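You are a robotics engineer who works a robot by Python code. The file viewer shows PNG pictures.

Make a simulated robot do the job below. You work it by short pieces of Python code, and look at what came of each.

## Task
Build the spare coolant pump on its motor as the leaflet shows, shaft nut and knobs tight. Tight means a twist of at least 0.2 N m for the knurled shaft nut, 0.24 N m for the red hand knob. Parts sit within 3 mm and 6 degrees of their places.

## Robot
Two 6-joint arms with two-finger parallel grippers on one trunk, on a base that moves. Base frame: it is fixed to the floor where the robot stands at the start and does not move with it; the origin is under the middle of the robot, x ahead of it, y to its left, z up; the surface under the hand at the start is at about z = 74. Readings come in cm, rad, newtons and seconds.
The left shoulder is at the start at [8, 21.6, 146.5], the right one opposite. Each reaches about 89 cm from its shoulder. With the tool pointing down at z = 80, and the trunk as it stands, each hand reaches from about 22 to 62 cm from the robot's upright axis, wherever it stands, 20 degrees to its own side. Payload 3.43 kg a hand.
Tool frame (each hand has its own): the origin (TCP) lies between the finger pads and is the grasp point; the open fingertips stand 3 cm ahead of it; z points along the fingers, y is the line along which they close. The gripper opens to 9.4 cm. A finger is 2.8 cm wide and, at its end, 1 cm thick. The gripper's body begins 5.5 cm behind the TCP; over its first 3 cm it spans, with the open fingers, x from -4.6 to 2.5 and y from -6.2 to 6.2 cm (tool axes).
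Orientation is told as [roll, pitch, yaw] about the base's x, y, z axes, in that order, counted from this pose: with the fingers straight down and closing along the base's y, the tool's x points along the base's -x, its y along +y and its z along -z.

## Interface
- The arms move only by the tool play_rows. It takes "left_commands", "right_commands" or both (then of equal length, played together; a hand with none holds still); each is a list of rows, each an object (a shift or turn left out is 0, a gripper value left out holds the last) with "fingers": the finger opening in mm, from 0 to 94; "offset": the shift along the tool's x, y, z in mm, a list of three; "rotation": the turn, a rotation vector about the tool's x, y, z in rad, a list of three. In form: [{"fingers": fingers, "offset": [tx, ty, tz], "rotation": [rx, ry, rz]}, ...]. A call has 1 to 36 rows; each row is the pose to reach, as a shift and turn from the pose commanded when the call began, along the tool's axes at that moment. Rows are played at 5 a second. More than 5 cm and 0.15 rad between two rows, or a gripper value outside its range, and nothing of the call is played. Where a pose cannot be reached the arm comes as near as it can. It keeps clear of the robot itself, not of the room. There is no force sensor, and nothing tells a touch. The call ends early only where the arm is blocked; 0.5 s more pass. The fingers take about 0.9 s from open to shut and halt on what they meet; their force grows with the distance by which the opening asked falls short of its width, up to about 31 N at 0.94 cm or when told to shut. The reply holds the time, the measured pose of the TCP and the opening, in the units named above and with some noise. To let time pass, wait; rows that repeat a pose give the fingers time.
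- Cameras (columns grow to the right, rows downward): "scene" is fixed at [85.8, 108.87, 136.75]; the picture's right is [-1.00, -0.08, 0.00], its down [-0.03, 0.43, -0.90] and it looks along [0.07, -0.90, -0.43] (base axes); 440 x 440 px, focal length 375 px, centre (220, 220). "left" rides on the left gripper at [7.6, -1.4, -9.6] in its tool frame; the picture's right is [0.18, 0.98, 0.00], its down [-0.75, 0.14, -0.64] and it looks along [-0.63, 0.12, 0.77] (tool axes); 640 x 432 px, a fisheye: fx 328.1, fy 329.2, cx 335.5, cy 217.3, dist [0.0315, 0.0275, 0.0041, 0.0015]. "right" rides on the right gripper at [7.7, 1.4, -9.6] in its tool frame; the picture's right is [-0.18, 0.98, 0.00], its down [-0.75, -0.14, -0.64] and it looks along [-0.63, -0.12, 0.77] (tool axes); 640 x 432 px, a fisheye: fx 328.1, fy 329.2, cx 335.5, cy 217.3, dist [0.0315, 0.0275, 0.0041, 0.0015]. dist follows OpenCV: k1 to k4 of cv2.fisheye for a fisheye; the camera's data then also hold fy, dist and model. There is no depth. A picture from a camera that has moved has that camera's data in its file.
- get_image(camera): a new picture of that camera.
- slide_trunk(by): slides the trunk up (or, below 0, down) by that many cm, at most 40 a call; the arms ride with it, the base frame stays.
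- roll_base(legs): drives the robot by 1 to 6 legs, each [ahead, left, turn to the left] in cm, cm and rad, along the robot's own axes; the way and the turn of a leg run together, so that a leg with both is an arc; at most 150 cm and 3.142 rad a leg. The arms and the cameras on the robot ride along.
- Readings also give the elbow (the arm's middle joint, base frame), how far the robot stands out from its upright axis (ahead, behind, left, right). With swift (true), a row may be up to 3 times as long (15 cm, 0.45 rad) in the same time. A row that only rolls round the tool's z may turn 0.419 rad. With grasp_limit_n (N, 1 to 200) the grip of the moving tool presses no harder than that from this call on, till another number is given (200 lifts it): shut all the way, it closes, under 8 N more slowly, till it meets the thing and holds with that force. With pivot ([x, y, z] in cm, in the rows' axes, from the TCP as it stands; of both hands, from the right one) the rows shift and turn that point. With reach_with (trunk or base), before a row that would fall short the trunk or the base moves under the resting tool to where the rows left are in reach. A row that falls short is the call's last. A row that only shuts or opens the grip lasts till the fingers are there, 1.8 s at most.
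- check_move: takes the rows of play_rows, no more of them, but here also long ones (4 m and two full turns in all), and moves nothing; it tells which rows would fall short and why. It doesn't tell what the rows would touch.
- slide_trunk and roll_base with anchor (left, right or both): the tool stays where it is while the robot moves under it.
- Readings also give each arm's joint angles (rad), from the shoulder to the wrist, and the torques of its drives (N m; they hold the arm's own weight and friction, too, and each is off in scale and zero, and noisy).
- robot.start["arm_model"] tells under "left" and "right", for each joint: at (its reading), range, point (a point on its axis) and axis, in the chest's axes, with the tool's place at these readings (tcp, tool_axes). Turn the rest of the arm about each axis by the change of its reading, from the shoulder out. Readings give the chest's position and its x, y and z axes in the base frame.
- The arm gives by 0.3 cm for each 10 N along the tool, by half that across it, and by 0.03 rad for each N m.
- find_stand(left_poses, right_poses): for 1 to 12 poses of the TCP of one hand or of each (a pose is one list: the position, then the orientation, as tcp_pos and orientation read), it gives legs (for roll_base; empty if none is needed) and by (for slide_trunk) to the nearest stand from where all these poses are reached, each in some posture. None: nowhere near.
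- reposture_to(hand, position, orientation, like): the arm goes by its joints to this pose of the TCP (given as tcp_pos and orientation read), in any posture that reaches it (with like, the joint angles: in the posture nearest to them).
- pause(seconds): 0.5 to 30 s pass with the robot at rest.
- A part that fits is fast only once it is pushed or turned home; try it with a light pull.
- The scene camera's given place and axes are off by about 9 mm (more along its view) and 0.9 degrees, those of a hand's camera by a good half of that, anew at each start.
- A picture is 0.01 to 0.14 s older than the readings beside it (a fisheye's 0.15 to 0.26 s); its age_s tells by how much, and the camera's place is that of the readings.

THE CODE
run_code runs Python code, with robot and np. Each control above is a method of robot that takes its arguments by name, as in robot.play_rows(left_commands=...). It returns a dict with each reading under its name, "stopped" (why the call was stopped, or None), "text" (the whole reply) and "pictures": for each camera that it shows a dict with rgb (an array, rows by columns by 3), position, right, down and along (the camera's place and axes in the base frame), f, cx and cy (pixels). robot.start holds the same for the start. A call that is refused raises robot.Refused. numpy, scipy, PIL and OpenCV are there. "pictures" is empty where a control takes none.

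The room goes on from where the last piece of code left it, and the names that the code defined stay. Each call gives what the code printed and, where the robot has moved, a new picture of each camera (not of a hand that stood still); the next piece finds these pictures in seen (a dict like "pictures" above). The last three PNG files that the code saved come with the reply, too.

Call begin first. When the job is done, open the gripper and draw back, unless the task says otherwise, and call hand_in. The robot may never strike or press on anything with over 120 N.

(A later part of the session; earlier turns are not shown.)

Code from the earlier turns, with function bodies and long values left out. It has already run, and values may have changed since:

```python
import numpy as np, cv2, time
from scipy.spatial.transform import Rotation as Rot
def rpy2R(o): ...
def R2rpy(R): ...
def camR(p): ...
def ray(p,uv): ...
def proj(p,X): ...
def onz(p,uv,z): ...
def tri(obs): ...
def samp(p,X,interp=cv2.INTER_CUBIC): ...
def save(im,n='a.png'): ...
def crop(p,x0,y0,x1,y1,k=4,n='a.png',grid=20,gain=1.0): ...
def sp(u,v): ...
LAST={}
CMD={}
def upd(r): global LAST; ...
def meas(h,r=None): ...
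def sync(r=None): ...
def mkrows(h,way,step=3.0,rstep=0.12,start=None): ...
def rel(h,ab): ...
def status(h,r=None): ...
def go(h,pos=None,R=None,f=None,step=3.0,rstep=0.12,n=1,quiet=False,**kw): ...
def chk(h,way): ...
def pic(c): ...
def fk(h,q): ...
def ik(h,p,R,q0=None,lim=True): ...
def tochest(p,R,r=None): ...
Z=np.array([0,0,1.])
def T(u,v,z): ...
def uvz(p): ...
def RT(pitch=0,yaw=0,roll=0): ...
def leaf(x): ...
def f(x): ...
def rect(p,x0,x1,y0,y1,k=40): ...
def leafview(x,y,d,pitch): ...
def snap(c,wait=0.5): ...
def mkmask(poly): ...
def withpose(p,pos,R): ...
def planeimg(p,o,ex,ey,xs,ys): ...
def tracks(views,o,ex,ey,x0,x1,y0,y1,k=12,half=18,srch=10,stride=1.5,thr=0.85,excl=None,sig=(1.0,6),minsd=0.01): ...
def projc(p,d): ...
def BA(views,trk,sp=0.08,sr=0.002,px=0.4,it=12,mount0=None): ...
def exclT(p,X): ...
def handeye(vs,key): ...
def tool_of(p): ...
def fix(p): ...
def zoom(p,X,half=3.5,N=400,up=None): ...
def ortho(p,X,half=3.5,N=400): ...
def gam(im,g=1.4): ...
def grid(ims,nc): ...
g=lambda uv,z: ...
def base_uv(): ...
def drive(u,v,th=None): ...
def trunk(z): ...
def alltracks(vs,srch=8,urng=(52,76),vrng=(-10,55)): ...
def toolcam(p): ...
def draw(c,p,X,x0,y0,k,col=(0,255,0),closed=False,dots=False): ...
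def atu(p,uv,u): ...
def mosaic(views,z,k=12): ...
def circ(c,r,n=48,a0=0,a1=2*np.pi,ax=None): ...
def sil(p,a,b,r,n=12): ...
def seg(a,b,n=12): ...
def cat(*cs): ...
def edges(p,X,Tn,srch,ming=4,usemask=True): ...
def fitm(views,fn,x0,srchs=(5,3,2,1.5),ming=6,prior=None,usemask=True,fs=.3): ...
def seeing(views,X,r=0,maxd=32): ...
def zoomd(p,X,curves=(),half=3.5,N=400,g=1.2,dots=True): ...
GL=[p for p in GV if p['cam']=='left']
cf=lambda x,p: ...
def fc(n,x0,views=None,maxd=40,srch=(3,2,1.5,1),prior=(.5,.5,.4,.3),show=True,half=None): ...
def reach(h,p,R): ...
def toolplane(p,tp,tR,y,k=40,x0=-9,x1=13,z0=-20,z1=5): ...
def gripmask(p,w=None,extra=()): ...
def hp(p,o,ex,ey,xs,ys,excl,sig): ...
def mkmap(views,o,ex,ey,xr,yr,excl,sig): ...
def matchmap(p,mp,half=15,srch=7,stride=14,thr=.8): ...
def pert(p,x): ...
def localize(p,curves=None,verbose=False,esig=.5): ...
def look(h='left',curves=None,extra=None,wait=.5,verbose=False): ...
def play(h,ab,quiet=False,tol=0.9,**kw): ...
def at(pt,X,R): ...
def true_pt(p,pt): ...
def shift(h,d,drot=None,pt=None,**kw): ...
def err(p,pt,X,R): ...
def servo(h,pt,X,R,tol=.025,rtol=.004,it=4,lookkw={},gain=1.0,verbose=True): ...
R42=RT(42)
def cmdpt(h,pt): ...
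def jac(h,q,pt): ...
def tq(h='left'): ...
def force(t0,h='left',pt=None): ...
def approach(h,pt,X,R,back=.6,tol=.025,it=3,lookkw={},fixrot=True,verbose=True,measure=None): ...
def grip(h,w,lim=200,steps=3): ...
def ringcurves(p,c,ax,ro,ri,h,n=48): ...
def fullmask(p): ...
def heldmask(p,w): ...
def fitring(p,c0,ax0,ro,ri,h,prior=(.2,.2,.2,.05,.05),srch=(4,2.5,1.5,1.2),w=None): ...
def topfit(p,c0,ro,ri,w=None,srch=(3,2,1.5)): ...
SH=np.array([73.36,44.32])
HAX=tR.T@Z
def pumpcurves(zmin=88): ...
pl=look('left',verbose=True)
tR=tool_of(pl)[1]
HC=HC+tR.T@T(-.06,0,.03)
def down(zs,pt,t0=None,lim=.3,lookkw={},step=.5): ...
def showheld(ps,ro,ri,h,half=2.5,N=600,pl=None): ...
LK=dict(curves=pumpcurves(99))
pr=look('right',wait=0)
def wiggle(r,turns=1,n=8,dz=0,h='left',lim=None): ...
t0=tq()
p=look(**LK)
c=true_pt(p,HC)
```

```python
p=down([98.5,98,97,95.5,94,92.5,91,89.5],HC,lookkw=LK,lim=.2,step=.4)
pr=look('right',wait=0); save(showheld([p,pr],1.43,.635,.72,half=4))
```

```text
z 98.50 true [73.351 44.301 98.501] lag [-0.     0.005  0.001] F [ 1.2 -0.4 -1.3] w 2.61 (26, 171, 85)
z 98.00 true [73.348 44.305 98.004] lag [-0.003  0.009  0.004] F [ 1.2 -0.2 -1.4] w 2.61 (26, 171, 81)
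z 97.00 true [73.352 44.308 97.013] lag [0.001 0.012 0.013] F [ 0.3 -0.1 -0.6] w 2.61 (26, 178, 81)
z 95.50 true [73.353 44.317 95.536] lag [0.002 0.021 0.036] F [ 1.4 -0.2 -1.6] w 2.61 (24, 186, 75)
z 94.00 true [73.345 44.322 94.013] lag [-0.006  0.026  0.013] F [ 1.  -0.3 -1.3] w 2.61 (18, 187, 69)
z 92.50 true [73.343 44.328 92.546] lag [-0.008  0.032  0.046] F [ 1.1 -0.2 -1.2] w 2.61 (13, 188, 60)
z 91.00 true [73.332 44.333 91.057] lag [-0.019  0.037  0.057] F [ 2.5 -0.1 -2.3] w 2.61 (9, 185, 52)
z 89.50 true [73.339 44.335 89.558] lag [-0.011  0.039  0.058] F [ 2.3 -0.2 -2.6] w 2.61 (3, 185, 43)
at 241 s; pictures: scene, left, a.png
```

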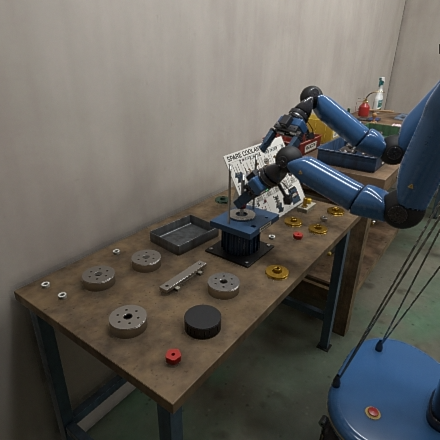

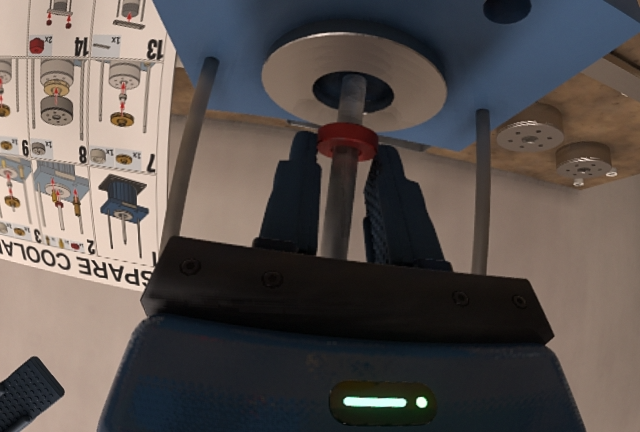

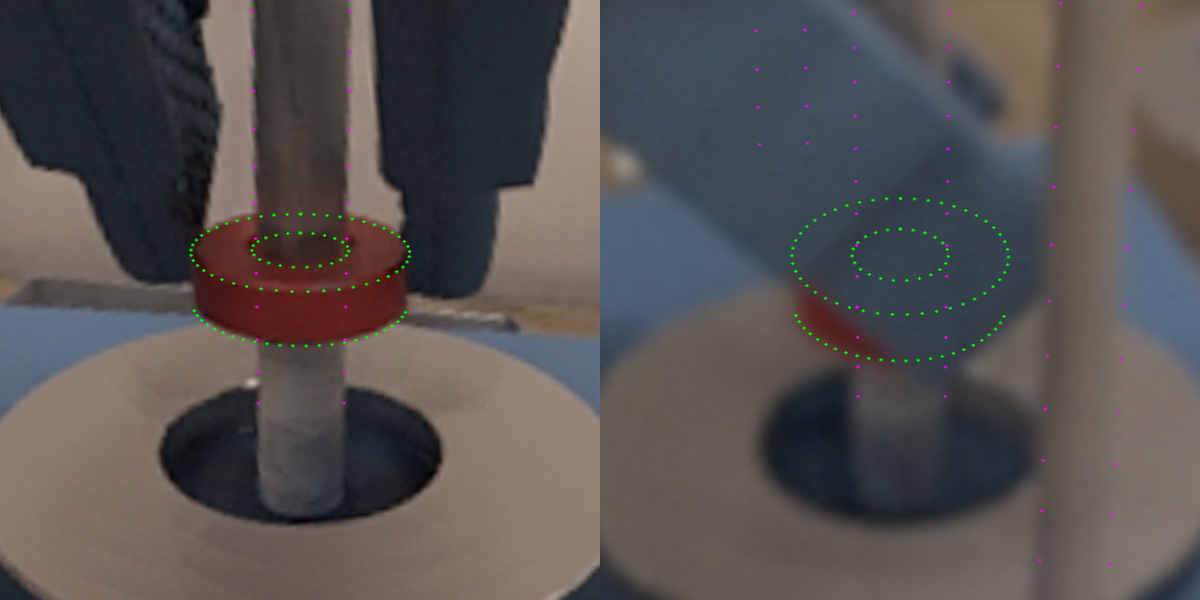

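```python
p=down([88.3,87.6,87.35],HC,lookkw=LK,lim=.15,step=.4)
def release(w,h='left',n=3):
    q,Q=CMD[h]; w0=LAST[h+'_gripper_width']*10
    play(h,[(q,Q,float(min(94,f))) for f in list(np.linspace(w0+2,w,n))+[w,w]],quiet=True)
release(40)
shift('left',T(-.5,0,3),step=1)
p=look(**LK); pr=look('right',wait=0)
cs=lambda q:[circ(T(*SH,87.27),1.43,24),circ(T(*SH,87.3),1.98,24)]
save(np.hstack([zoomd(q,T(*SH,87.3),cs(q),3,700,1.4) for q in(p,pr)]))
```

```text
z 88.30 true [73.338 44.342 88.282] lag [-0.004  0.006 -0.018] F [ 1.4  0.1 -0.7] w 2.61 (0, 178, 36)
z 87.60 true [73.337 44.338 87.564] lag [-0.004  0.002 -0.036] F [0.3 0.2 0.5] w 2.61 (0, 168, 30)
z 87.35 true [73.352 44.348 87.311] lag [ 0.01   0.012 -0.039] F [ 1.   0.1 -0.5] w 2.61 (0, 168, 30)
at 250 s; pictures: scene, left, a.png
```

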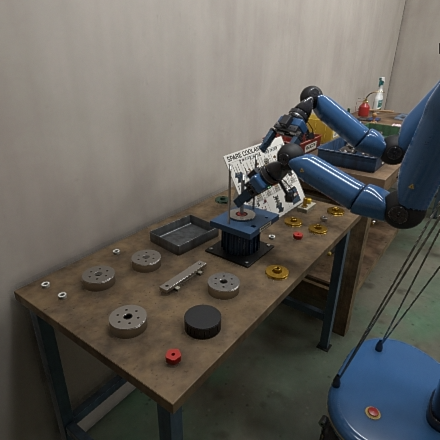

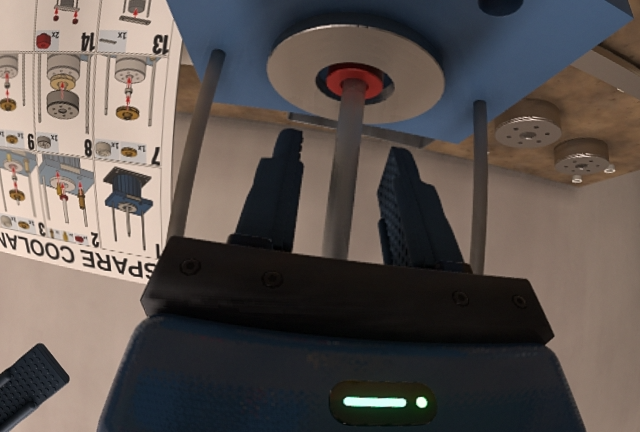

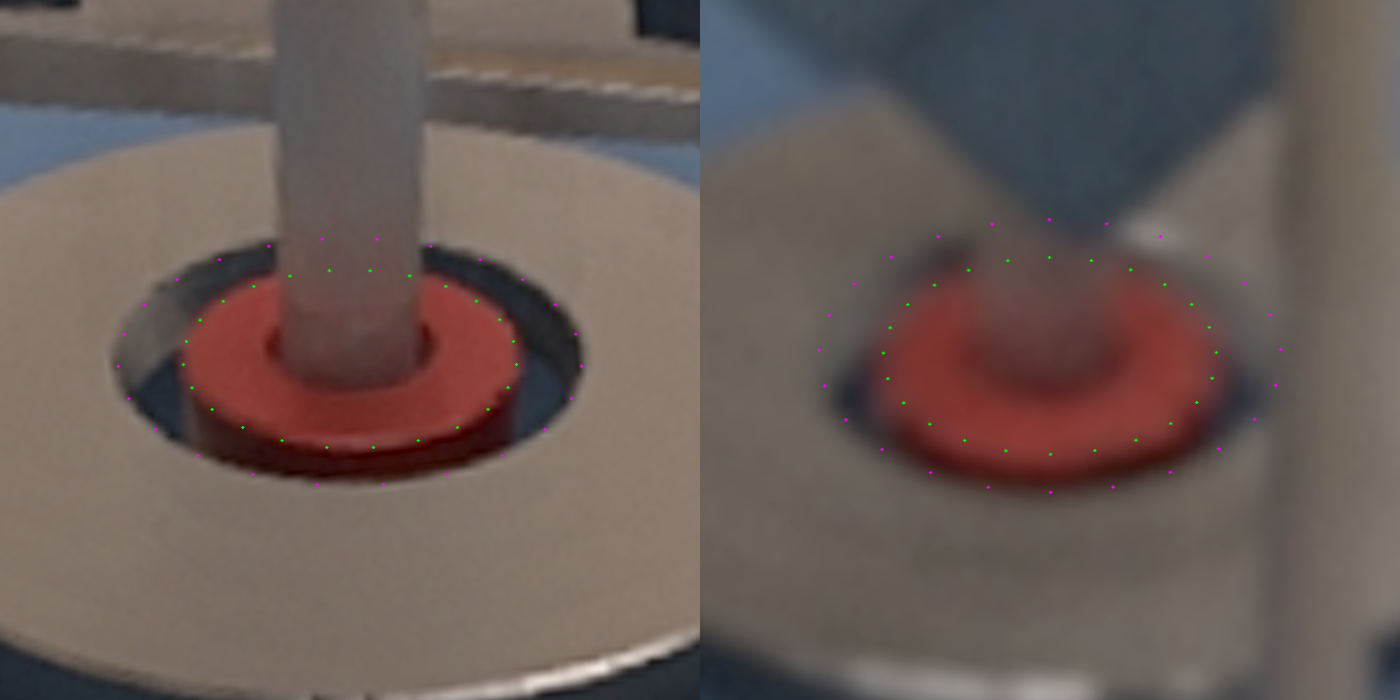

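```python
CORNER=np.array([1.36,0.12,2.97])
p=look(**LK); c=true_pt(p,CORNER); shift('left',T(*SH,88.5)-c,f=18,step=.8)
p=down([87.6,87.3,87.1,86.9],CORNER,lookkw=LK,lim=.3)
shift('left',T(0,0,2),f=40,step=.8); shift('left',T(-6,0,3)); 
p=look(**LK)
save(zoomd(p,T(*SH,87.3),cs(p),3,700,1.4))
```

```text
z 87.60 true [73.328 44.356 87.542] lag [ 0.037 -0.    -0.058] F [ 0.2 -0.2 -0.1] w 1.85 (0, 168, 30)
z 87.30 true [73.343 44.355 87.329] lag [ 0.052 -0.001  0.029] F [-0.4  0.4  3.4] w 1.85 (0, 168, 28)
z 87.10 true [73.342 44.361 87.32 ] lag [0.051 0.004 0.22 ] F [-1.3  0.1  7. ] w 1.85 (0, 164, 28)
z 86.90 true [73.344 44.357 87.31 ] lag [0.053 0.001 0.41 ] F [-1.1  0.6  9.9] w 1.85 (0, 162, 28)
held up
at 258 s; pictures: scene, left, a.png
```

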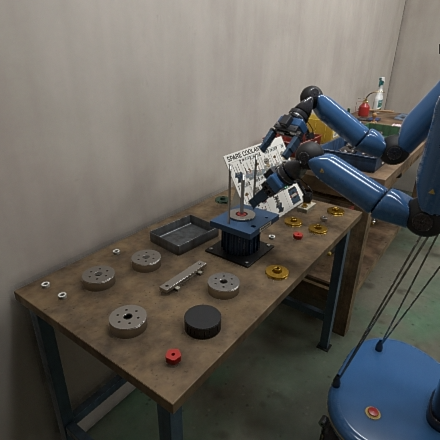

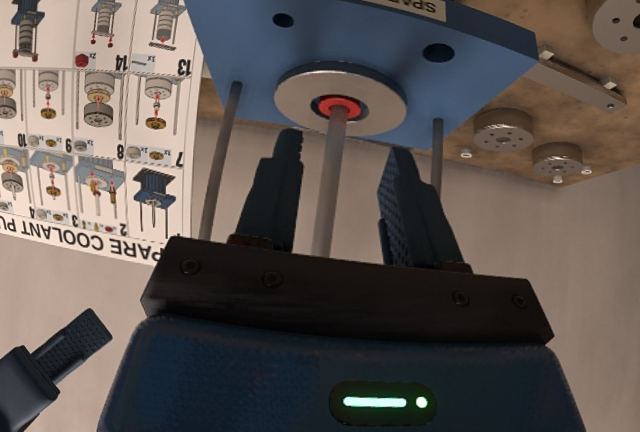

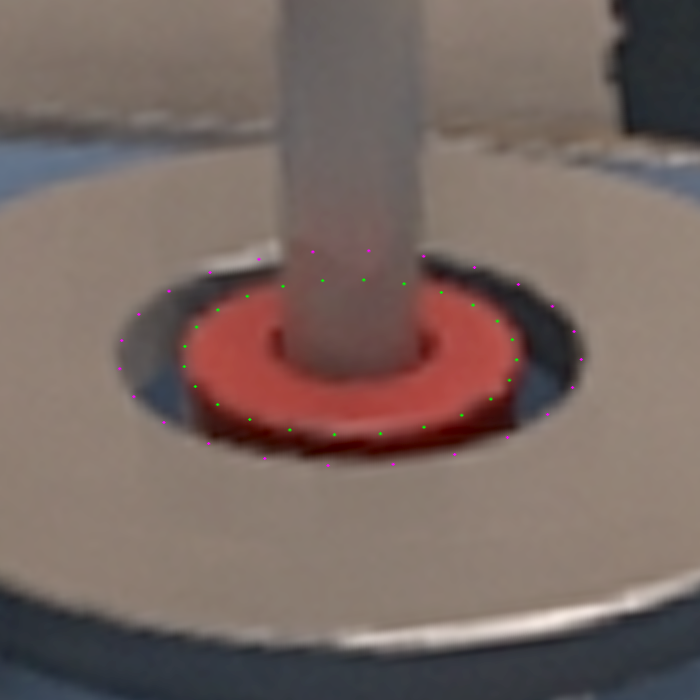

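```python
play('right',mkrows('right',[(T(56,14,104),RT(35,50)),(T(48,0,96),RT(12,0)),(T(36,-19,92),RT(5,-55))]))
go('left',T(52,44,94),RT(20))
drive(12,0)
R20=RT(20)
for X in(T(70.2,-3.9,76.3),T(70.2,-3.9,84),T(66.35,40.33,86.8),T(66.37,48.33,92),T(66.37,48.33,87.5)): reach('left',at(CORNER,X,R20),R20)
```

```text
STOPPED None
w 19 (row 19: the arm would meet the robot's body; short by 1.4 cm and 0.052 rad)
right joints allow a turn about the tool's z of: [2.967, -2.793]
trunk travel left (down, up): [-71.2, 12.8]
robot x, y, heading: [24.73, 13.4, -0.561]
stands out: [55.4, 39.7, 32.1, 37.6]
chest position: [24.62, 12.88, 138.02]
chest axes: [[0.8491, -0.5283, -0.0002], [0.5283, 0.8491, 0.0001], [0.0002, -0.0002, 1.0]]
right t=262.7 pos [ 33.06 -29.1   94.51] rpy [ 0.017 -0.163 -0.93 ] w 9.38 err [12.405  5.977  2.51 ] [-0.066 -0.042  0.585] j [ 0.447 -0.36   0.     2.426  0.031 -1.906 -0.063]
Traceback (most recent call last):
  File "code48", line 2, in <module>
    play('right',mkrows('right',[(T(56,14,104),RT(35,50)),(T(48,0,96),RT(12,0)),(T(36,-19,92),RT(5,-55))]))
    ~~~~^^^^^^^^^^^^^^^^^^^^^^^^^^^^^^^^^^^^^^^^^^^^^^^^^^^^^^^^^^^^^^^^^^^^^^^^^^^^^^^^^^^^^^^^^^^^^^^^^^^
RuntimeError: stopped
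at 263 s; pictures: scene, right
```

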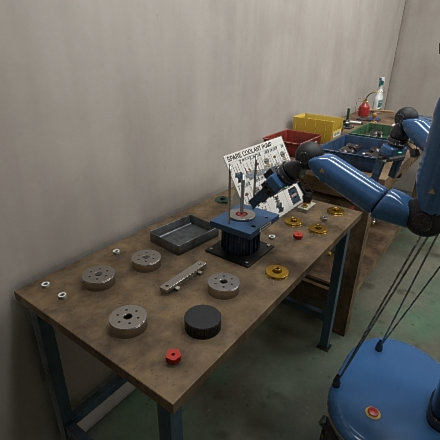

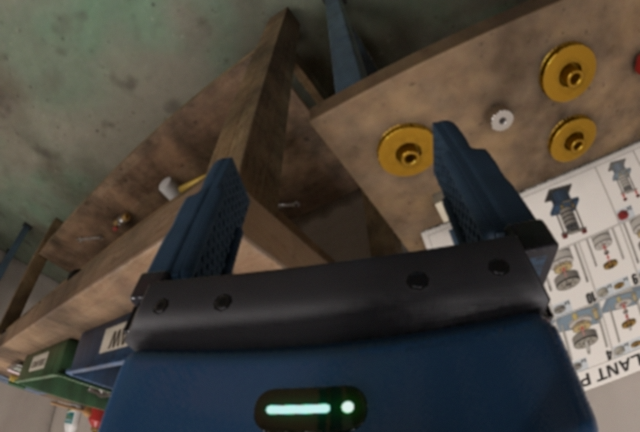

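```python
way=[(T(41,-15,92),RT(8,-40)),(T(38,-25,91.5),RT(3,-58)),(T(32,-33,91.5),RT(3,-75))]
r=chk('right',way)
if 'every row' in r['text']:
    play('right',mkrows('right',way)); print(LAST['stands out'])
```

```text
right hand would fall short: row 1, 2, 3 (row 1: the arm would meet the robot's body; short by 8.4 cm and 0.314 rad; another posture of the arm reaches the last pose; with reach_with the robot looks for a place from which the rows are in reach)
at 263 s; pictures: scene
```

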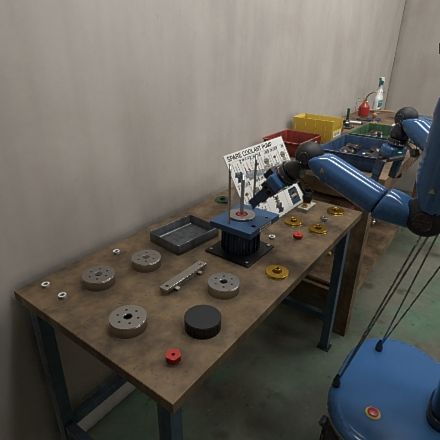

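```python
go('left',T(56,44,93),RT(20))
drive(4,24)
c,_=base_uv(); sh=np.array([c[0]+8,c[1]-21.6])
def polar(r,a,z,pi=3): return (T(sh[0]+r*np.cos(np.radians(a)),sh[1]+r*np.sin(np.radians(a)),z),RT(pi,a))
way=[polar(32,-25,92),polar(34,-45,91.5),polar(35,-60,91.5),polar(35,-72,91.5)]
r=chk('right',way)
if 'every row' in r['text']:
    play('right',mkrows('right',way)); print(LAST['stands out'])
```

```text
left t=264.1 pos [70.73  8.02 93.24] rpy [ 0.002 -0.349 -0.554] w 4.04 err [-0.034 -0.008  0.24 ] [ 0.002 -0.001 -0.   ] j [-0.052 -0.187  0.     2.217 -0.021 -1.682  0.049]
base (array([  3.558,  23.936, 137.95 ]), np.float64(-0.5535220331017092)) [44.3, 36.2, 32.0, 37.6]
every row is in reach
right t=269.6 pos [  2.85 -38.22  91.48] rpy [-0.002 -0.05  -1.809] w 9.38 err [ 0.068 -0.131 -0.02 ] [0.003 0.001 0.001] j [ 1.258  0.002  0.     2.007 -0.003 -1.958 -0.003]
[44.3, 36.3, 32.0, 59.6]
at 270 s; pictures: scene, right, left
```

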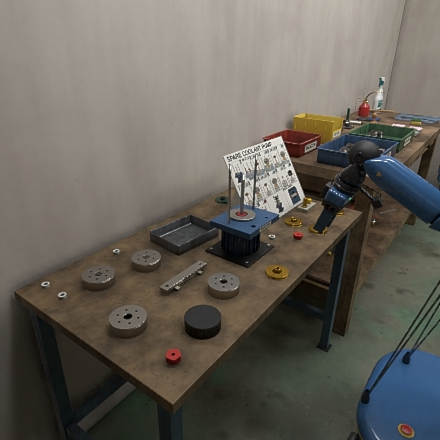

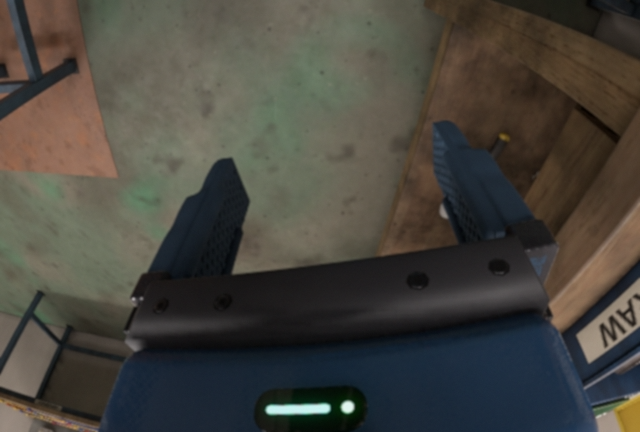

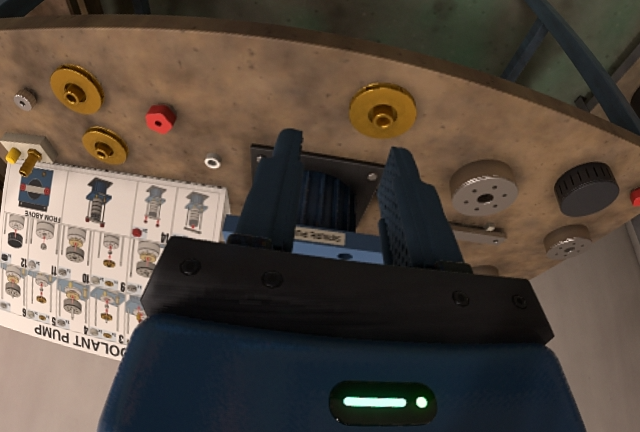

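```python
drive(12,0)
R20=RT(20)
for X in(T(70.2,-3.9,76.3),T(70.2,-3.9,84),T(66.35,40.33,86.8),T(66.37,48.33,92),T(66.37,48.33,87.5)): reach('left',at(CORNER,X,R20),R20)
HV=[]
for X,R in[(T(65,1,84),RT(20)),(T(68,-2,83),RT(10)),(T(65,-1,80),RT(40)),(T(66,4,81),RT(30,-40))]:
    go('left',at(CORNER,X,R),R,f=94); HV.append(look(verbose=True))
save(np.hstack([zoomd(p,T(70.2,-1.8,77.5),[],5,480) for p in HV]))
```

```text
base (array([ 11.92 ,   0.107, 138.   ]), np.float64(-0.5535220331017092)) [44.4, 40.4, 38.3, 59.6]
left [-0.533  0.472  0.     0.942 -0.194 -1.118  0.593] 0.0
left [-0.533  0.434  0.     1.247 -0.178 -1.38   0.541] 0.0
left [ 0.437  0.243  0.     1.618  0.146 -1.543 -0.417] 0.0
left [ 0.589  0.383  0.     1.579  0.193 -1.667 -0.542] 0.0
left [ 0.589  0.357  0.     1.476  0.192 -1.539 -0.566] 0.0
left t=274.6 pos [ 55.98 -33.54  87.33] rpy [ 0.001 -0.348 -0.549] w 9.42 err [-0.017 -0.01   0.074] [0.001 0.    0.004] j [-0.499  0.227  0.     1.553 -0.168 -1.471  0.496]
loc (115, 51, 0) d [ 0.01  -0.105 -0.047] [-1.244 -1.528  0.973] sd [0.01  0.014 0.012] res 0.10526438758871848
left t=275.9 pos [ 57.37 -38.05  86.12] rpy [-0.001 -0.17  -0.554] w 9.42 err [-0.082 -0.097 -0.041] [ 0.002  0.004 -0.001] j [-0.482  0.457  0.     1.203 -0.077 -1.51   0.48 ]
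loc (83, 117, 0) d [-0.187  0.007  0.07 ] [-0.928 -0.276 -0.893] sd [0.007 0.012 0.011] res 0.0759700279265445
left t=277.9 pos [ 53.92 -34.58  83.21] rpy [ 0.003 -0.7   -0.554] w 9.42 err [-0.066  0.058  0.061] [ 0.001 -0.003  0.001] j [-0.637  0.084  0.     1.497 -0.464 -1.038  0.764]
loc (39, 83, 0) d [ 0.053  0.051 -0.066] [-2.181 -1.057 -3.163] sd [0.008 0.011 0.016] res 0.08036079912031369
left t=280.7 pos [ 58.09 -31.15  84.23] rpy [-0.003 -0.526 -1.252] w 9.42 err [ 0.037 -0.142 -0.022] [-0.003  0.002 -0.002] j [-0.281  0.108  0.     1.564  0.223 -1.196 -0.45 ]
loc (47, 65, 0) d [ 0.055  0.028 -0.035] [-1.133 -1.731 -0.482] sd [0.01  0.013 0.016] res 0.1813669513858116
at 281 s; pictures: scene, right, left, a.png
```

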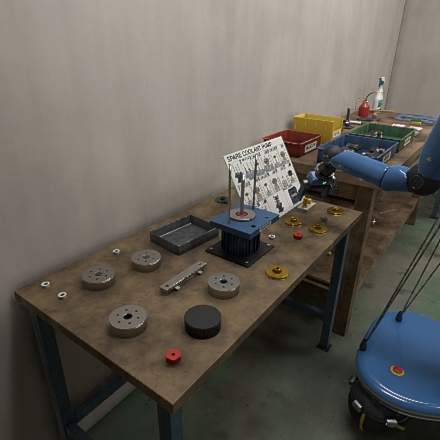

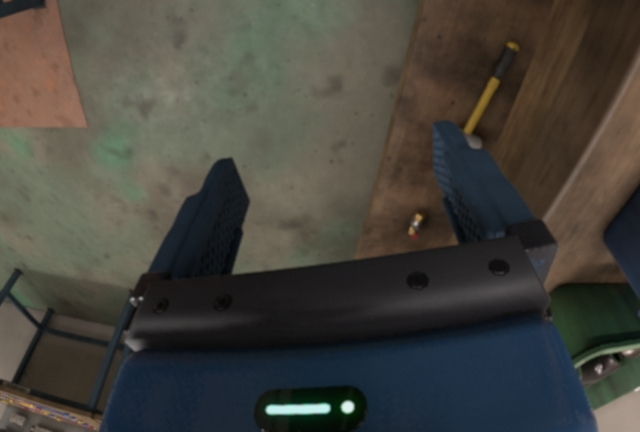

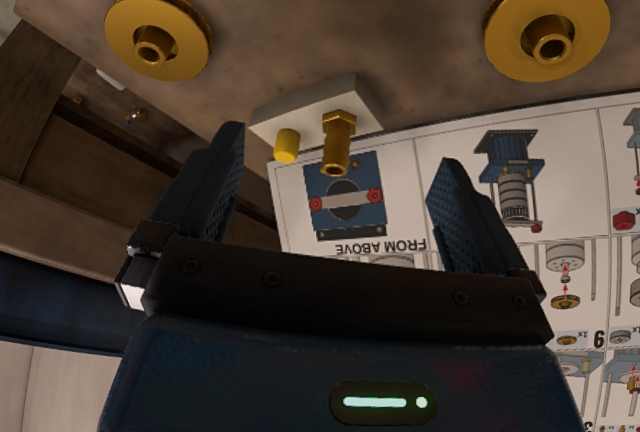

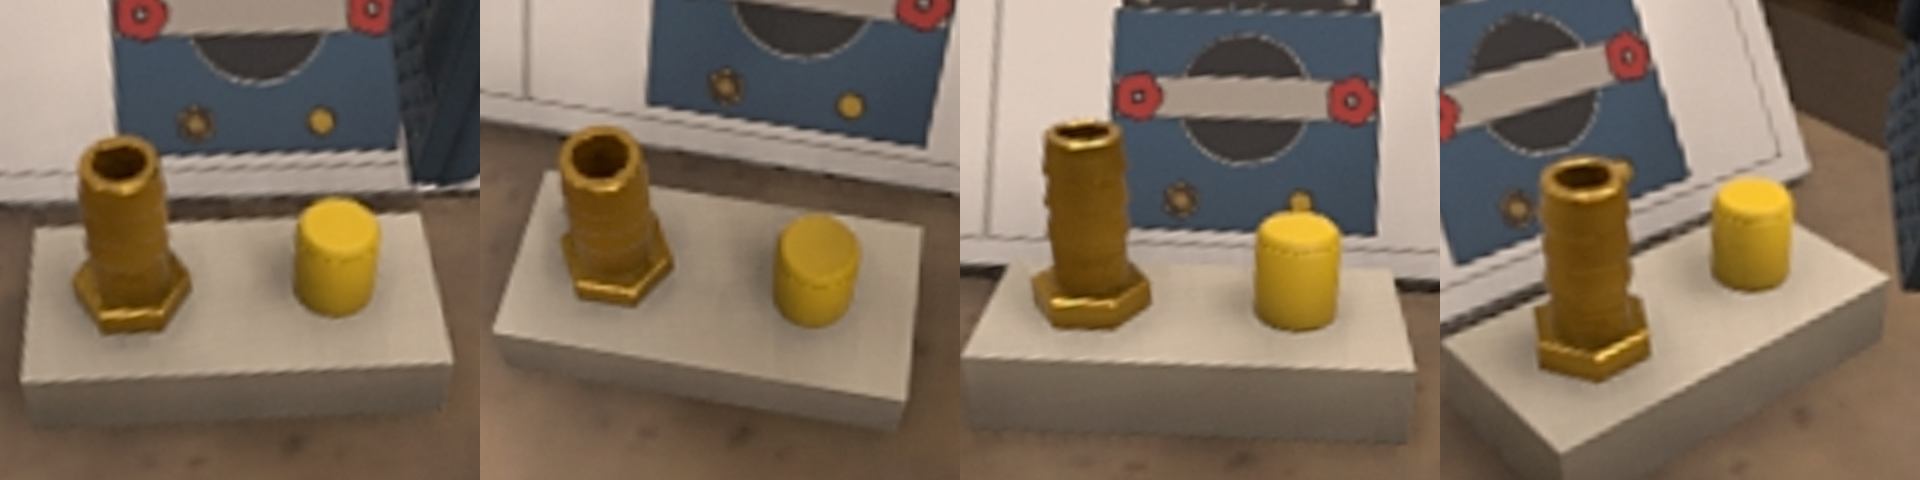

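```python
vs=HV+seeing(GL,T(70.2,-2,77),2,26)
def arcn(p,c,r,a0,a1,n=14,ax=Z):
    d=p['position']-c; d=d-ax*(d@ax); d/=np.linalg.norm(d); s=np.cross(ax,d); a=np.linspace(a0,a1,n)[:,None]
    return c+r*(np.cos(a)*d+np.sin(a)*s),-np.sin(a)*d+np.cos(a)*s
fplug=lambda x,p: cat(sil(p,T(x[0],x[1],76.1),T(x[0],x[1],77.5),x[2],8),arcn(p,T(x[0],x[1],x[3]),x[2],-1.3,1.3),arcn(p,T(x[0],x[1],x[4]),x[2]-.08,np.pi-1.2,np.pi+1.2))
xp,e,k=fitm(vs,fplug,(70.2,-3.89,.85,75.8,77.8),(3,2,1.5)); print(xp,e,k)
def hexa(c,r,a0,n=5):
    P=[c+T(r*np.cos(a0+i*np.pi/3),r*np.sin(a0+i*np.pi/3),0) for i in range(7)]
    return cat(*[seg(P[i]*.85+P[i+1]*.15,P[i]*.15+P[i+1]*.85,n) for i in range(6)])
def hexnear(p,c,r,a0):
    X,Tn=hexa(c,r,a0); d=p['position']-c; k=np.argsort(-(X-c)@(d-Z*d[2]))[:12] ; return X[k],Tn[k]
fnip=lambda x,p: cat(sil(p,T(x[0],x[1],77),T(x[0],x[1],79.2),x[2],12),circ(T(x[0],x[1],x[3]),x[4],20))
xn,e,k=fitm(vs,fnip,(70.25,.42,.85,79.85,.55),(3,2,1.5)); print(xn,e,k)
save(grid([zoomd(p,T(xp[0],xp[1],77),[fplug(xp,p)],2,400) for p in HV]+[zoomd(p,T(xn[0],xn[1],78),[fnip(xn,p),hexa(T(xn[0],xn[1],76.3),1.3,np.pi/2)],2.6,400) for p in HV],4))
save(np.hstack([rect(p,30.5,38.5,.8,8.2,100) for p in(HV[1],HV[3])]),'b.png')
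```

```text
[70.191 -3.848  0.883 75.864 77.806] 0.127840975666897 176
[70.217  0.535  0.846 79.81   0.529] 0.2638977427421867 169
at 281 s; pictures: a.png, b.png
```

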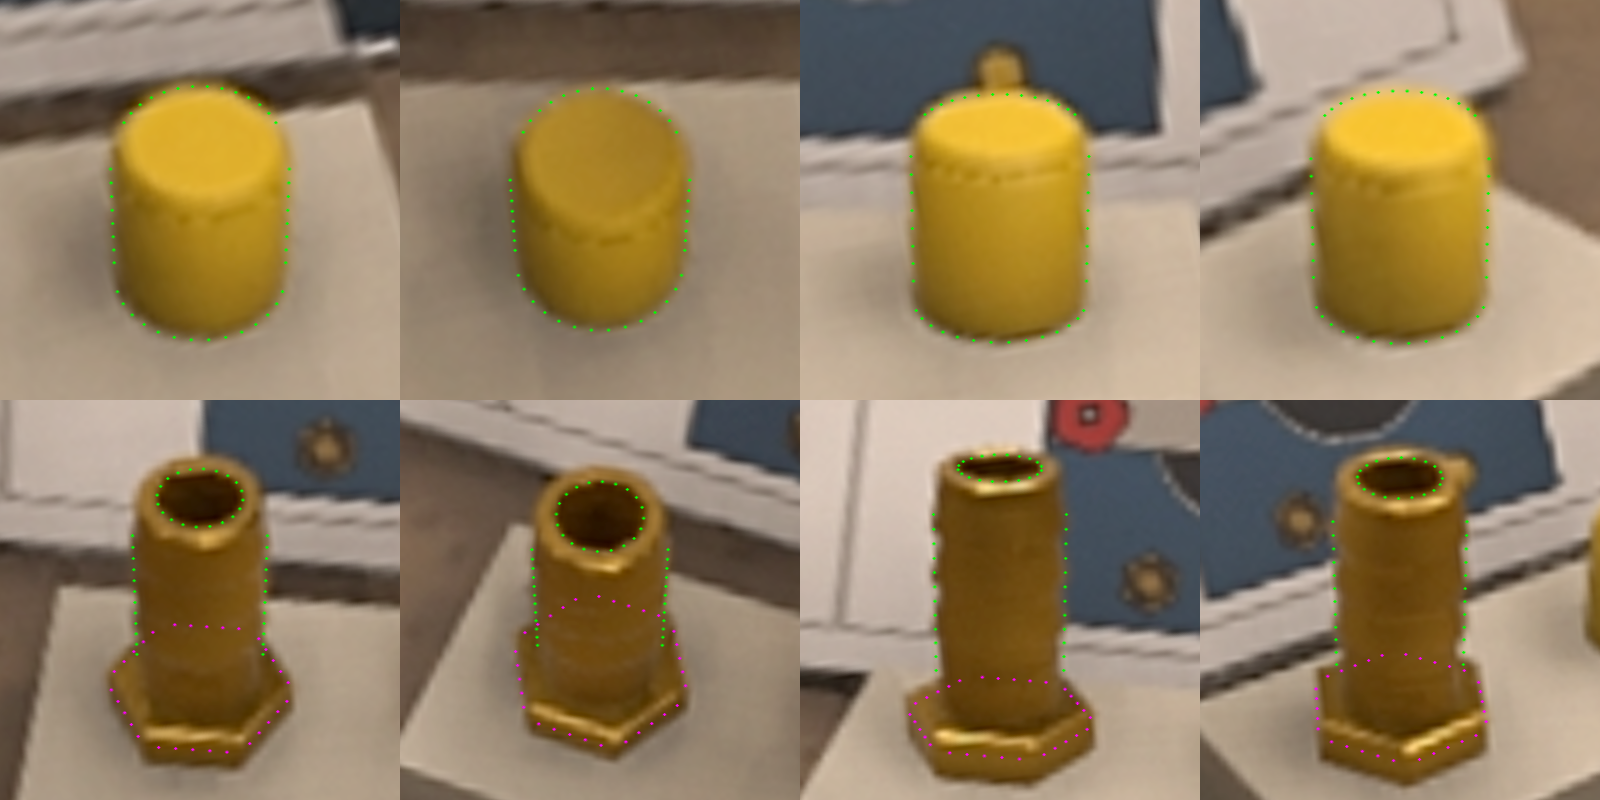

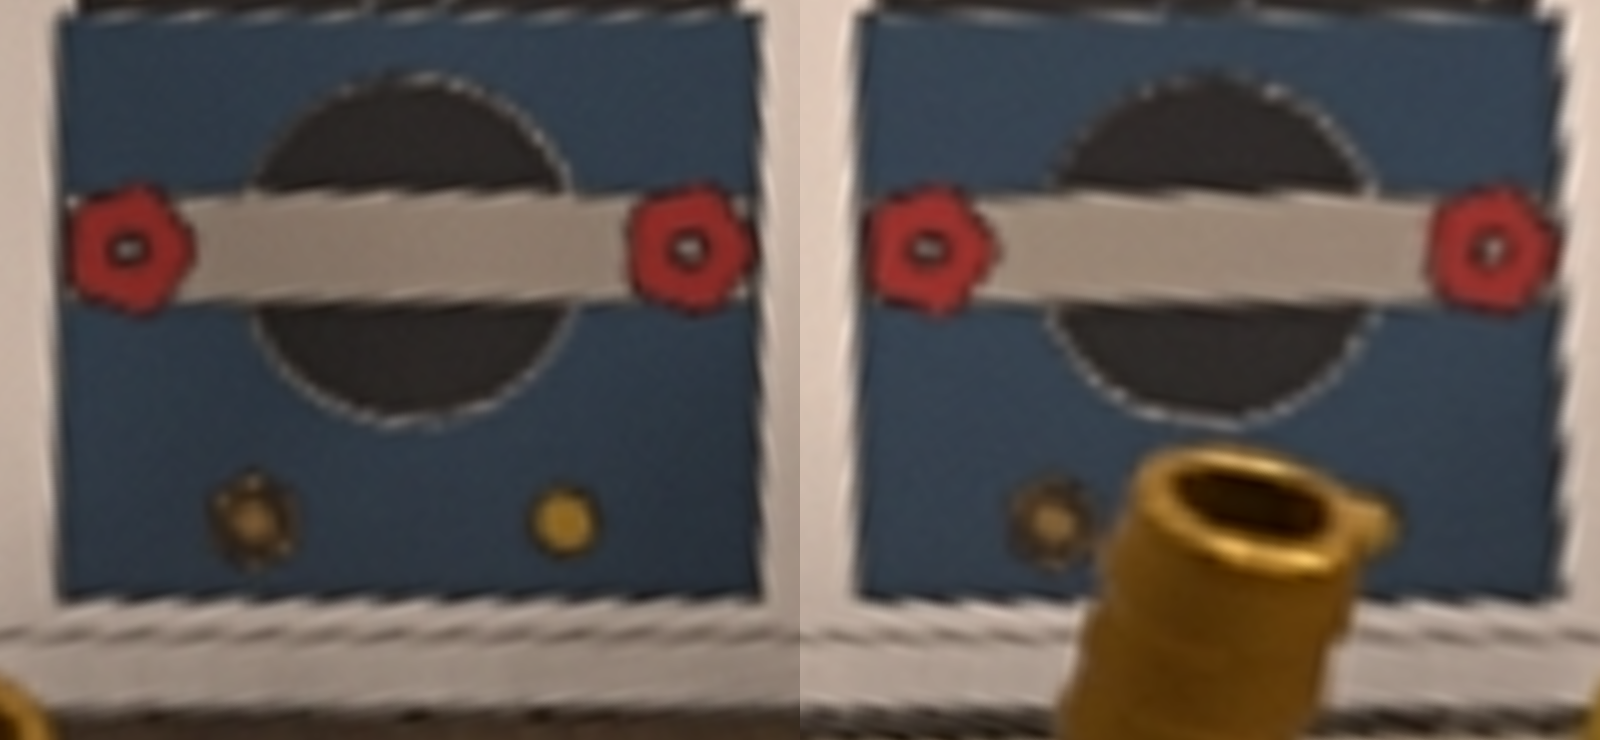

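```python
G20=np.array([.6,.12,2.97])
go('left',at(G20,T(66,0,83),R20),R20,f=28)
go('left',at(G20,T(xp[0],xp[1],79),R20),R20,step=2)
p=look(); e,w=err(p,G20,T(xp[0],xp[1],79),R20); print(uvz(e),w)
shift('left',e+Z*(76.35-79),step=.7)
p=approach('left',G20,T(xp[0],xp[1],76.35),R20,tol=.04)
P_before=p
save(zoomd(p,T(xp[0],xp[1],77),[fplug(xp,p)],3,700))
```

```text
left t=282.8 pos [ 55.7  -34.62  86.  ] rpy [ 0.003 -0.354 -0.554] w 2.81 err [-0.015 -0.089  0.004] [-0.    -0.006  0.   ] j [-0.517  0.246  0.     1.485 -0.178 -1.424  0.517]
left t=284.2 pos [ 57.28 -40.1   81.97] rpy [-0.003 -0.346 -0.551] w 2.81 err [ 0.02  -0.094 -0.026] [-0.001  0.004  0.001] j [-0.539  0.429  0.     1.091 -0.185 -1.223  0.578]
[-0.005 -0.005  0.023] [ 0.001 -0.003  0.   ]
  appr [-0.008  0.059  0.06 ] [ 2.219 -1.287  0.112] (51, 70, 0)
  appr [ 0.012  0.008 -0.01 ] [ 1.738 -1.793 -0.185] (44, 74, 0)
at 288 s; pictures: scene, left, a.png
```

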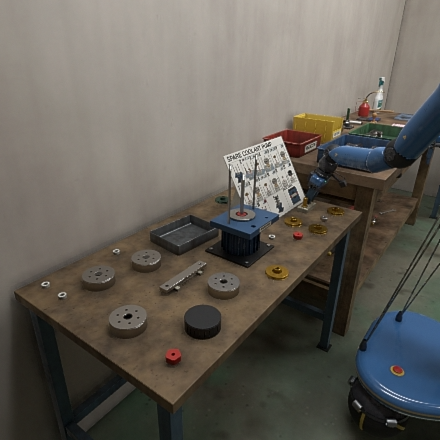

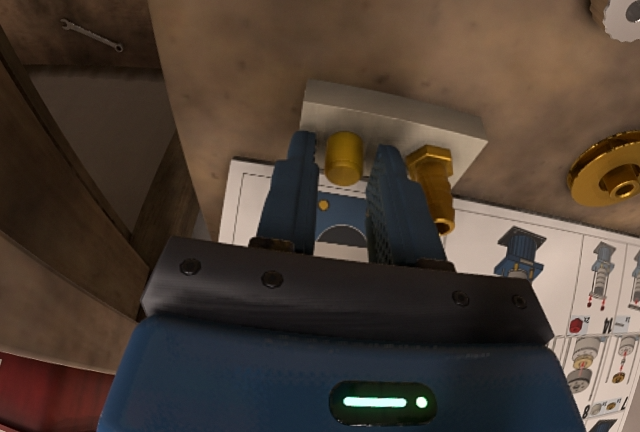

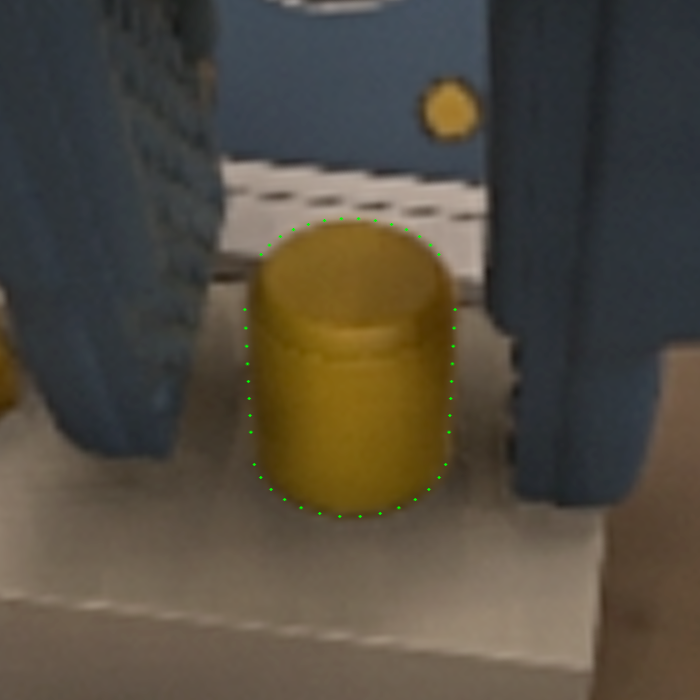

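```python
grip('left',17.6)
p=look(); P_grip=p; tp,tR=tool_of(p); t0=tq()
HC=tR.T@(T(xp[0],xp[1],75.85)-tp); HC[1]=.12; HAX=tR.T@Z; print(HC,HAX)
ims=[zoomd(p,T(xp[0],xp[1],76.5),[fplug(xp,p)],3,600)]
shift('left',Z*.6,step=.2); p=look(); print(uvz(true_pt(p,HC)),force(t0,pt=HC))
ims.append(zoomd(p,T(xp[0],xp[1],76.5),[],3,600))
if force(t0,pt=HC)[2]>-6:
    shift('left',Z*2.6,step=.4); p=look(); print(uvz(true_pt(p,HC)),force(t0,pt=HC))
    c=true_pt(p,HC); x=uvz(c); ims.append(zoomd(p,c,[circ(c,.88,24),circ(c-Z*1.4,.47,16),circ(c+Z*1.96,.8,24)],3,600))
save(grid(ims,3))
```

```text
width 1.65
[0.759 0.12  3.409] [-0.34  -0.001 -0.941]
[70.202 -3.8   76.441] [-0.521  0.042  0.808]
[70.153 -3.878 79.043] [ 0.118  0.127 -0.121]
at 294 s; pictures: scene, left, a.png
```

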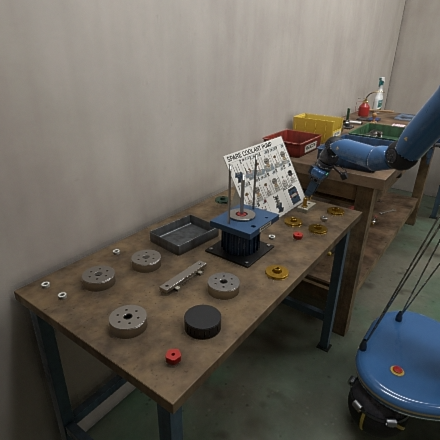

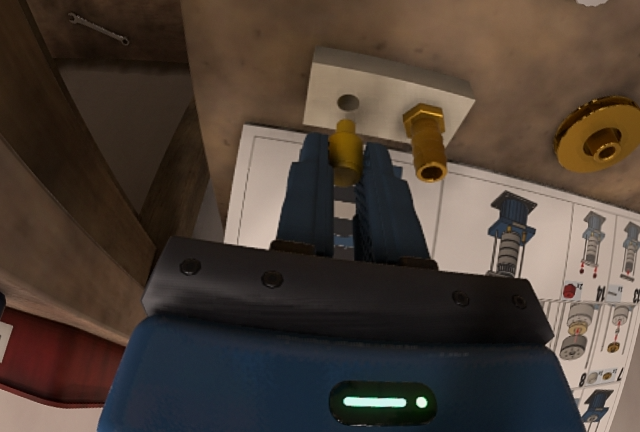

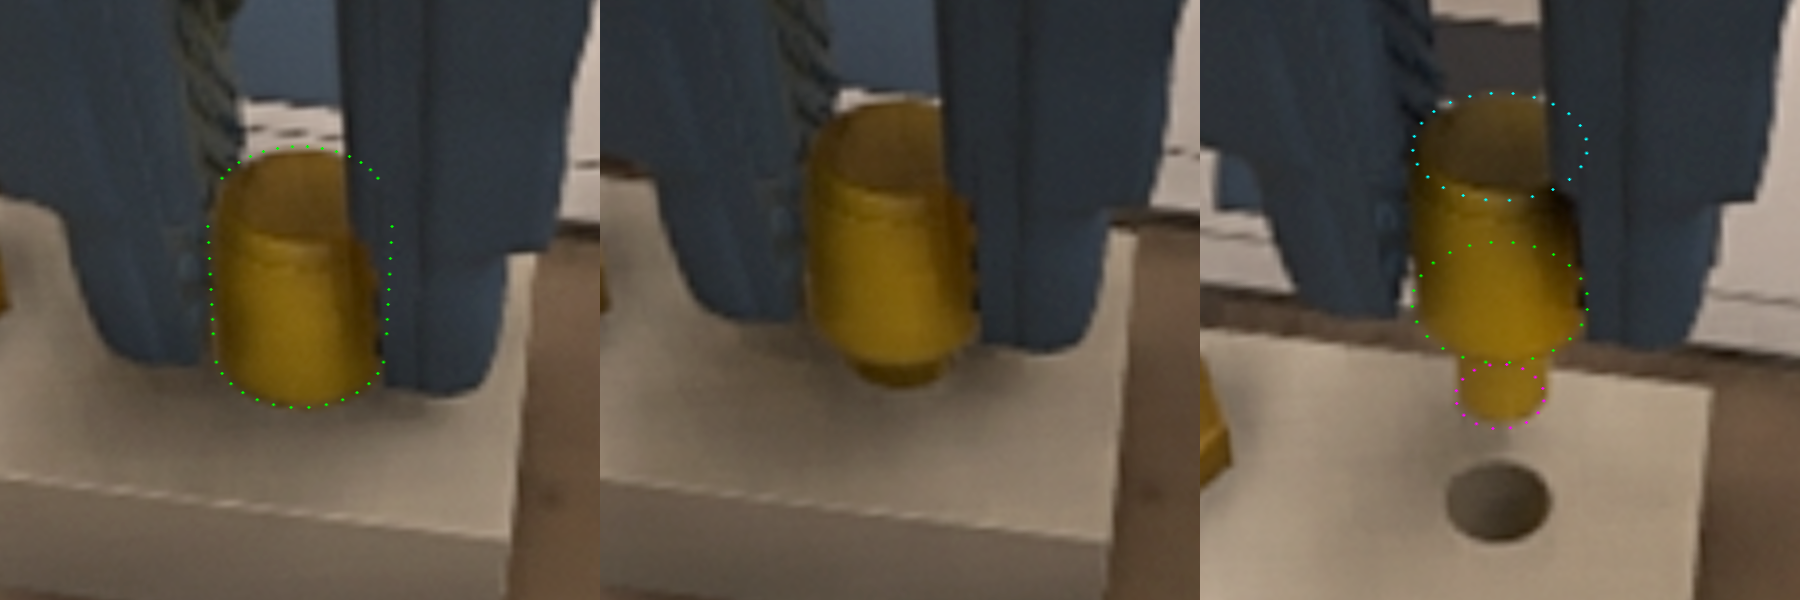

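```python
HP=np.array([66.352,40.334]); HN=np.array([66.372,48.331])
def platecurves(holes=(1,1),shaft=88):
    pc=pumpcurves(shaft)
    def f(p):
        cs=[pc(p)]
        if holes[0]: cs.append(circ(T(*HP,86.5),.508,24))
        if holes[1]: cs.append(circ(T(*HN,86.5),.816,32))
        return cat(*cs)
    return f
play('left',mkrows('left',[(at(HC,T(69,-3.8,83),R20),R20),(at(HC,T(62,8,91),R20),R20),(at(HC,T(62,34,91.5),R20),R20),(at(HC,T(*HP,90),R20),R20)],step=2.5))
p=look(verbose=True)
for H,r in((HP,.508),(HN,.816)): print(fitm([p],lambda x,p:circ(T(x[0],x[1],86.5),x[2]),[*H,r],(3,2,1.5)))
LK=dict(curves=platecurves((1,1)))
p=look(verbose=True,wait=0,**LK); e,w=err(p,HC,T(*HP,88.5),R20); shift('left',e,step=.6)
LK=dict(curves=platecurves((0,1)))
p=approach('left',HC,T(*HP,88.4),R20,lookkw=LK,tol=.025)
def showplug(p):
    c=true_pt(p,HC); return zoomd(p,T(*HP,87.5),[circ(c,.88,24),circ(c-Z*1.38,.48,16),circ(T(*HP,86.5),.508,16)],2.5,700,1.4)
save(showplug(p))
```

```text
left t=299.7 pos [76.99 -0.47 93.43] rpy [-0.001 -0.346 -0.553] w 1.65 err [-0.209 -0.077 -0.033] [ 0.001  0.003 -0.   ] j [ 0.442  0.244  0.     1.724  0.147 -1.653 -0.407]
loc (68, 291, 0) d [0.024 0.103 0.141] [-0.172  0.334 -0.903] sd [0.009 0.007 0.008] res 0.06919024511938687
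(array([66.388, 40.336,  0.523]), np.float64(0.1128073814628314), 48)
(array([66.408, 48.35 ,  0.83 ]), np.float64(0.09193192267700201), 48)
loc (69, 291, 67) d [0.005 0.1   0.126] [-0.553 -0.104 -0.625] sd [0.008 0.006 0.007] res 0.07074770652461382
  appr [-0.033  0.012 -0.167] [ 1.644 -4.572  0.926] (67, 275, 44)
  appr [-0.048 -0.028  0.034] [ 1.872 -4.946  0.893] (69, 274, 44)
  appr [-0.057  0.001 -0.03 ] [ 1.761 -4.619  0.884] (69, 275, 43)
  appr [0.102 0.025 0.069] [ 1.682 -4.338  0.841] (69, 275, 41)
at 306 s; pictures: scene, left, a.png
```

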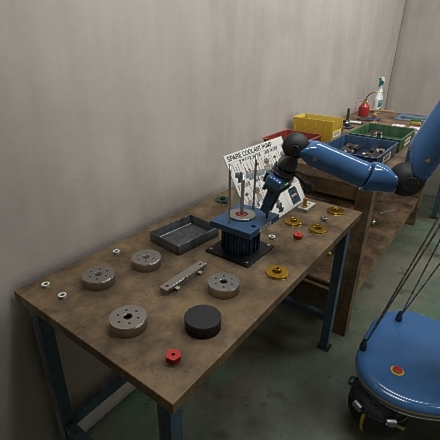

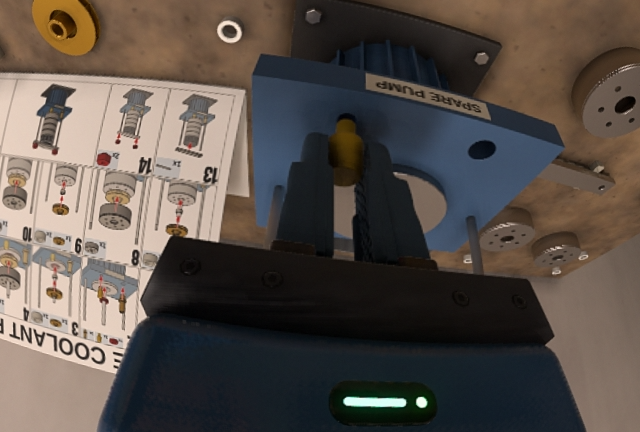

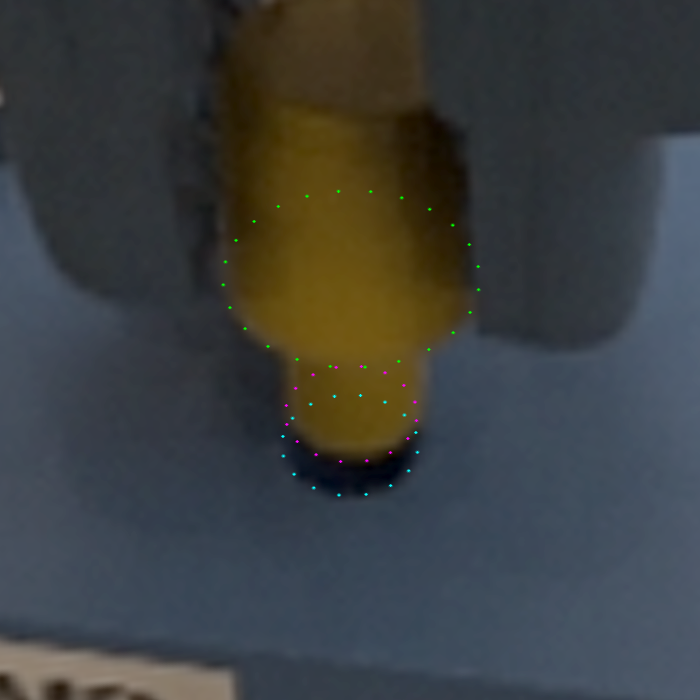

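```python
lib9=r'''
def approach(h,pt,X,R,back=.6,tol=.03,it=2,lookkw={},verbose=True):
    global OFF
    offs=[]
    for i in range(it+1):
        p=look(h,**lookkw); e,w=err(p,pt,X,R); offs.append(true_pt(p,pt)-cmdpt(h,pt)); OFF=np.mean(offs,0)
        if verbose: print('  appr',uvz(e),uvz(w)*1000,p['npts'])
        if (np.abs(uvz(e)[:2]).max()<tol and abs(e[2])<2.5*tol and np.abs(w).max()<.012) or i==it: return p
        assert np.linalg.norm(e)<1.0
        q,Q=CMD[h]; R2=Rot.from_rotvec(w*.6).as_matrix()@Q if np.abs(w).max()>.009 else Q
        q2=X-OFF-R2@pt
        play(h,[(q2+Z*back,R2,None)]*2+[(q2+Z*back*.5,R2,None),(q2,R2,None)],quiet=True)
def moveto(pt,X,step=.4,f=None,n=1):
    """command so that the true point should be at X (uses the mean offset OFF)"""
    Q=CMD['left'][1]; go('left',np.array(X)-OFF-Q@pt,Q,f=f,step=step,quiet=True,n=n)
def probe(pt,t0,lookkw={},tag=''):
    p=look(**lookkw); c=true_pt(p,pt); lag=uvz(c-cmdpt('left',pt)-OFF); F=force(t0,pt=pt)
    print(tag,'true',uvz(c),'lag',lag,'F',F.round(1),'w',LAST['left_gripper_width'],p['npts'])
    return p,lag,F
def enter(pt,XY,zc,lookkw={},press=.2,radii=(.1,.15,.2)):
    """zc: height of pt at first contact"""
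    moveto(pt,T(*XY,zc+.2)); t0=(upd(robot.pause(seconds=.5)),tq())[1]
    moveto(pt,T(*XY,zc-press),step=.15); p,lag,F=probe(pt,t0,lookkw,'touch')
    for r in radii:
        if lag[2]<press*.45 and F[2]<2.5: return p,True,t0
        wiggle(r,2); p,lag,F=probe(pt,t0,lookkw,'wiggle %.2f'%r)
    return p,(lag[2]<press*.45 and F[2]<2.5),t0
'''
open('lib9.py','w').write(lib9); exec(lib9)
OFF=true_pt(p,HC)-cmdpt('left',HC)+T(.05,.015,.03)
p,ok,t0=enter(HC,HP+[.015,0],87.88,LK,press=.25)
print(ok); save(showplug(p))
```

```text
touch true [66.308 40.345 87.707] lag [-0.059  0.011  0.077] F [-1.4 -0.3  0.2] w 1.65 (68, 262, 39)
True
at 309 s; pictures: scene, left, a.png
```

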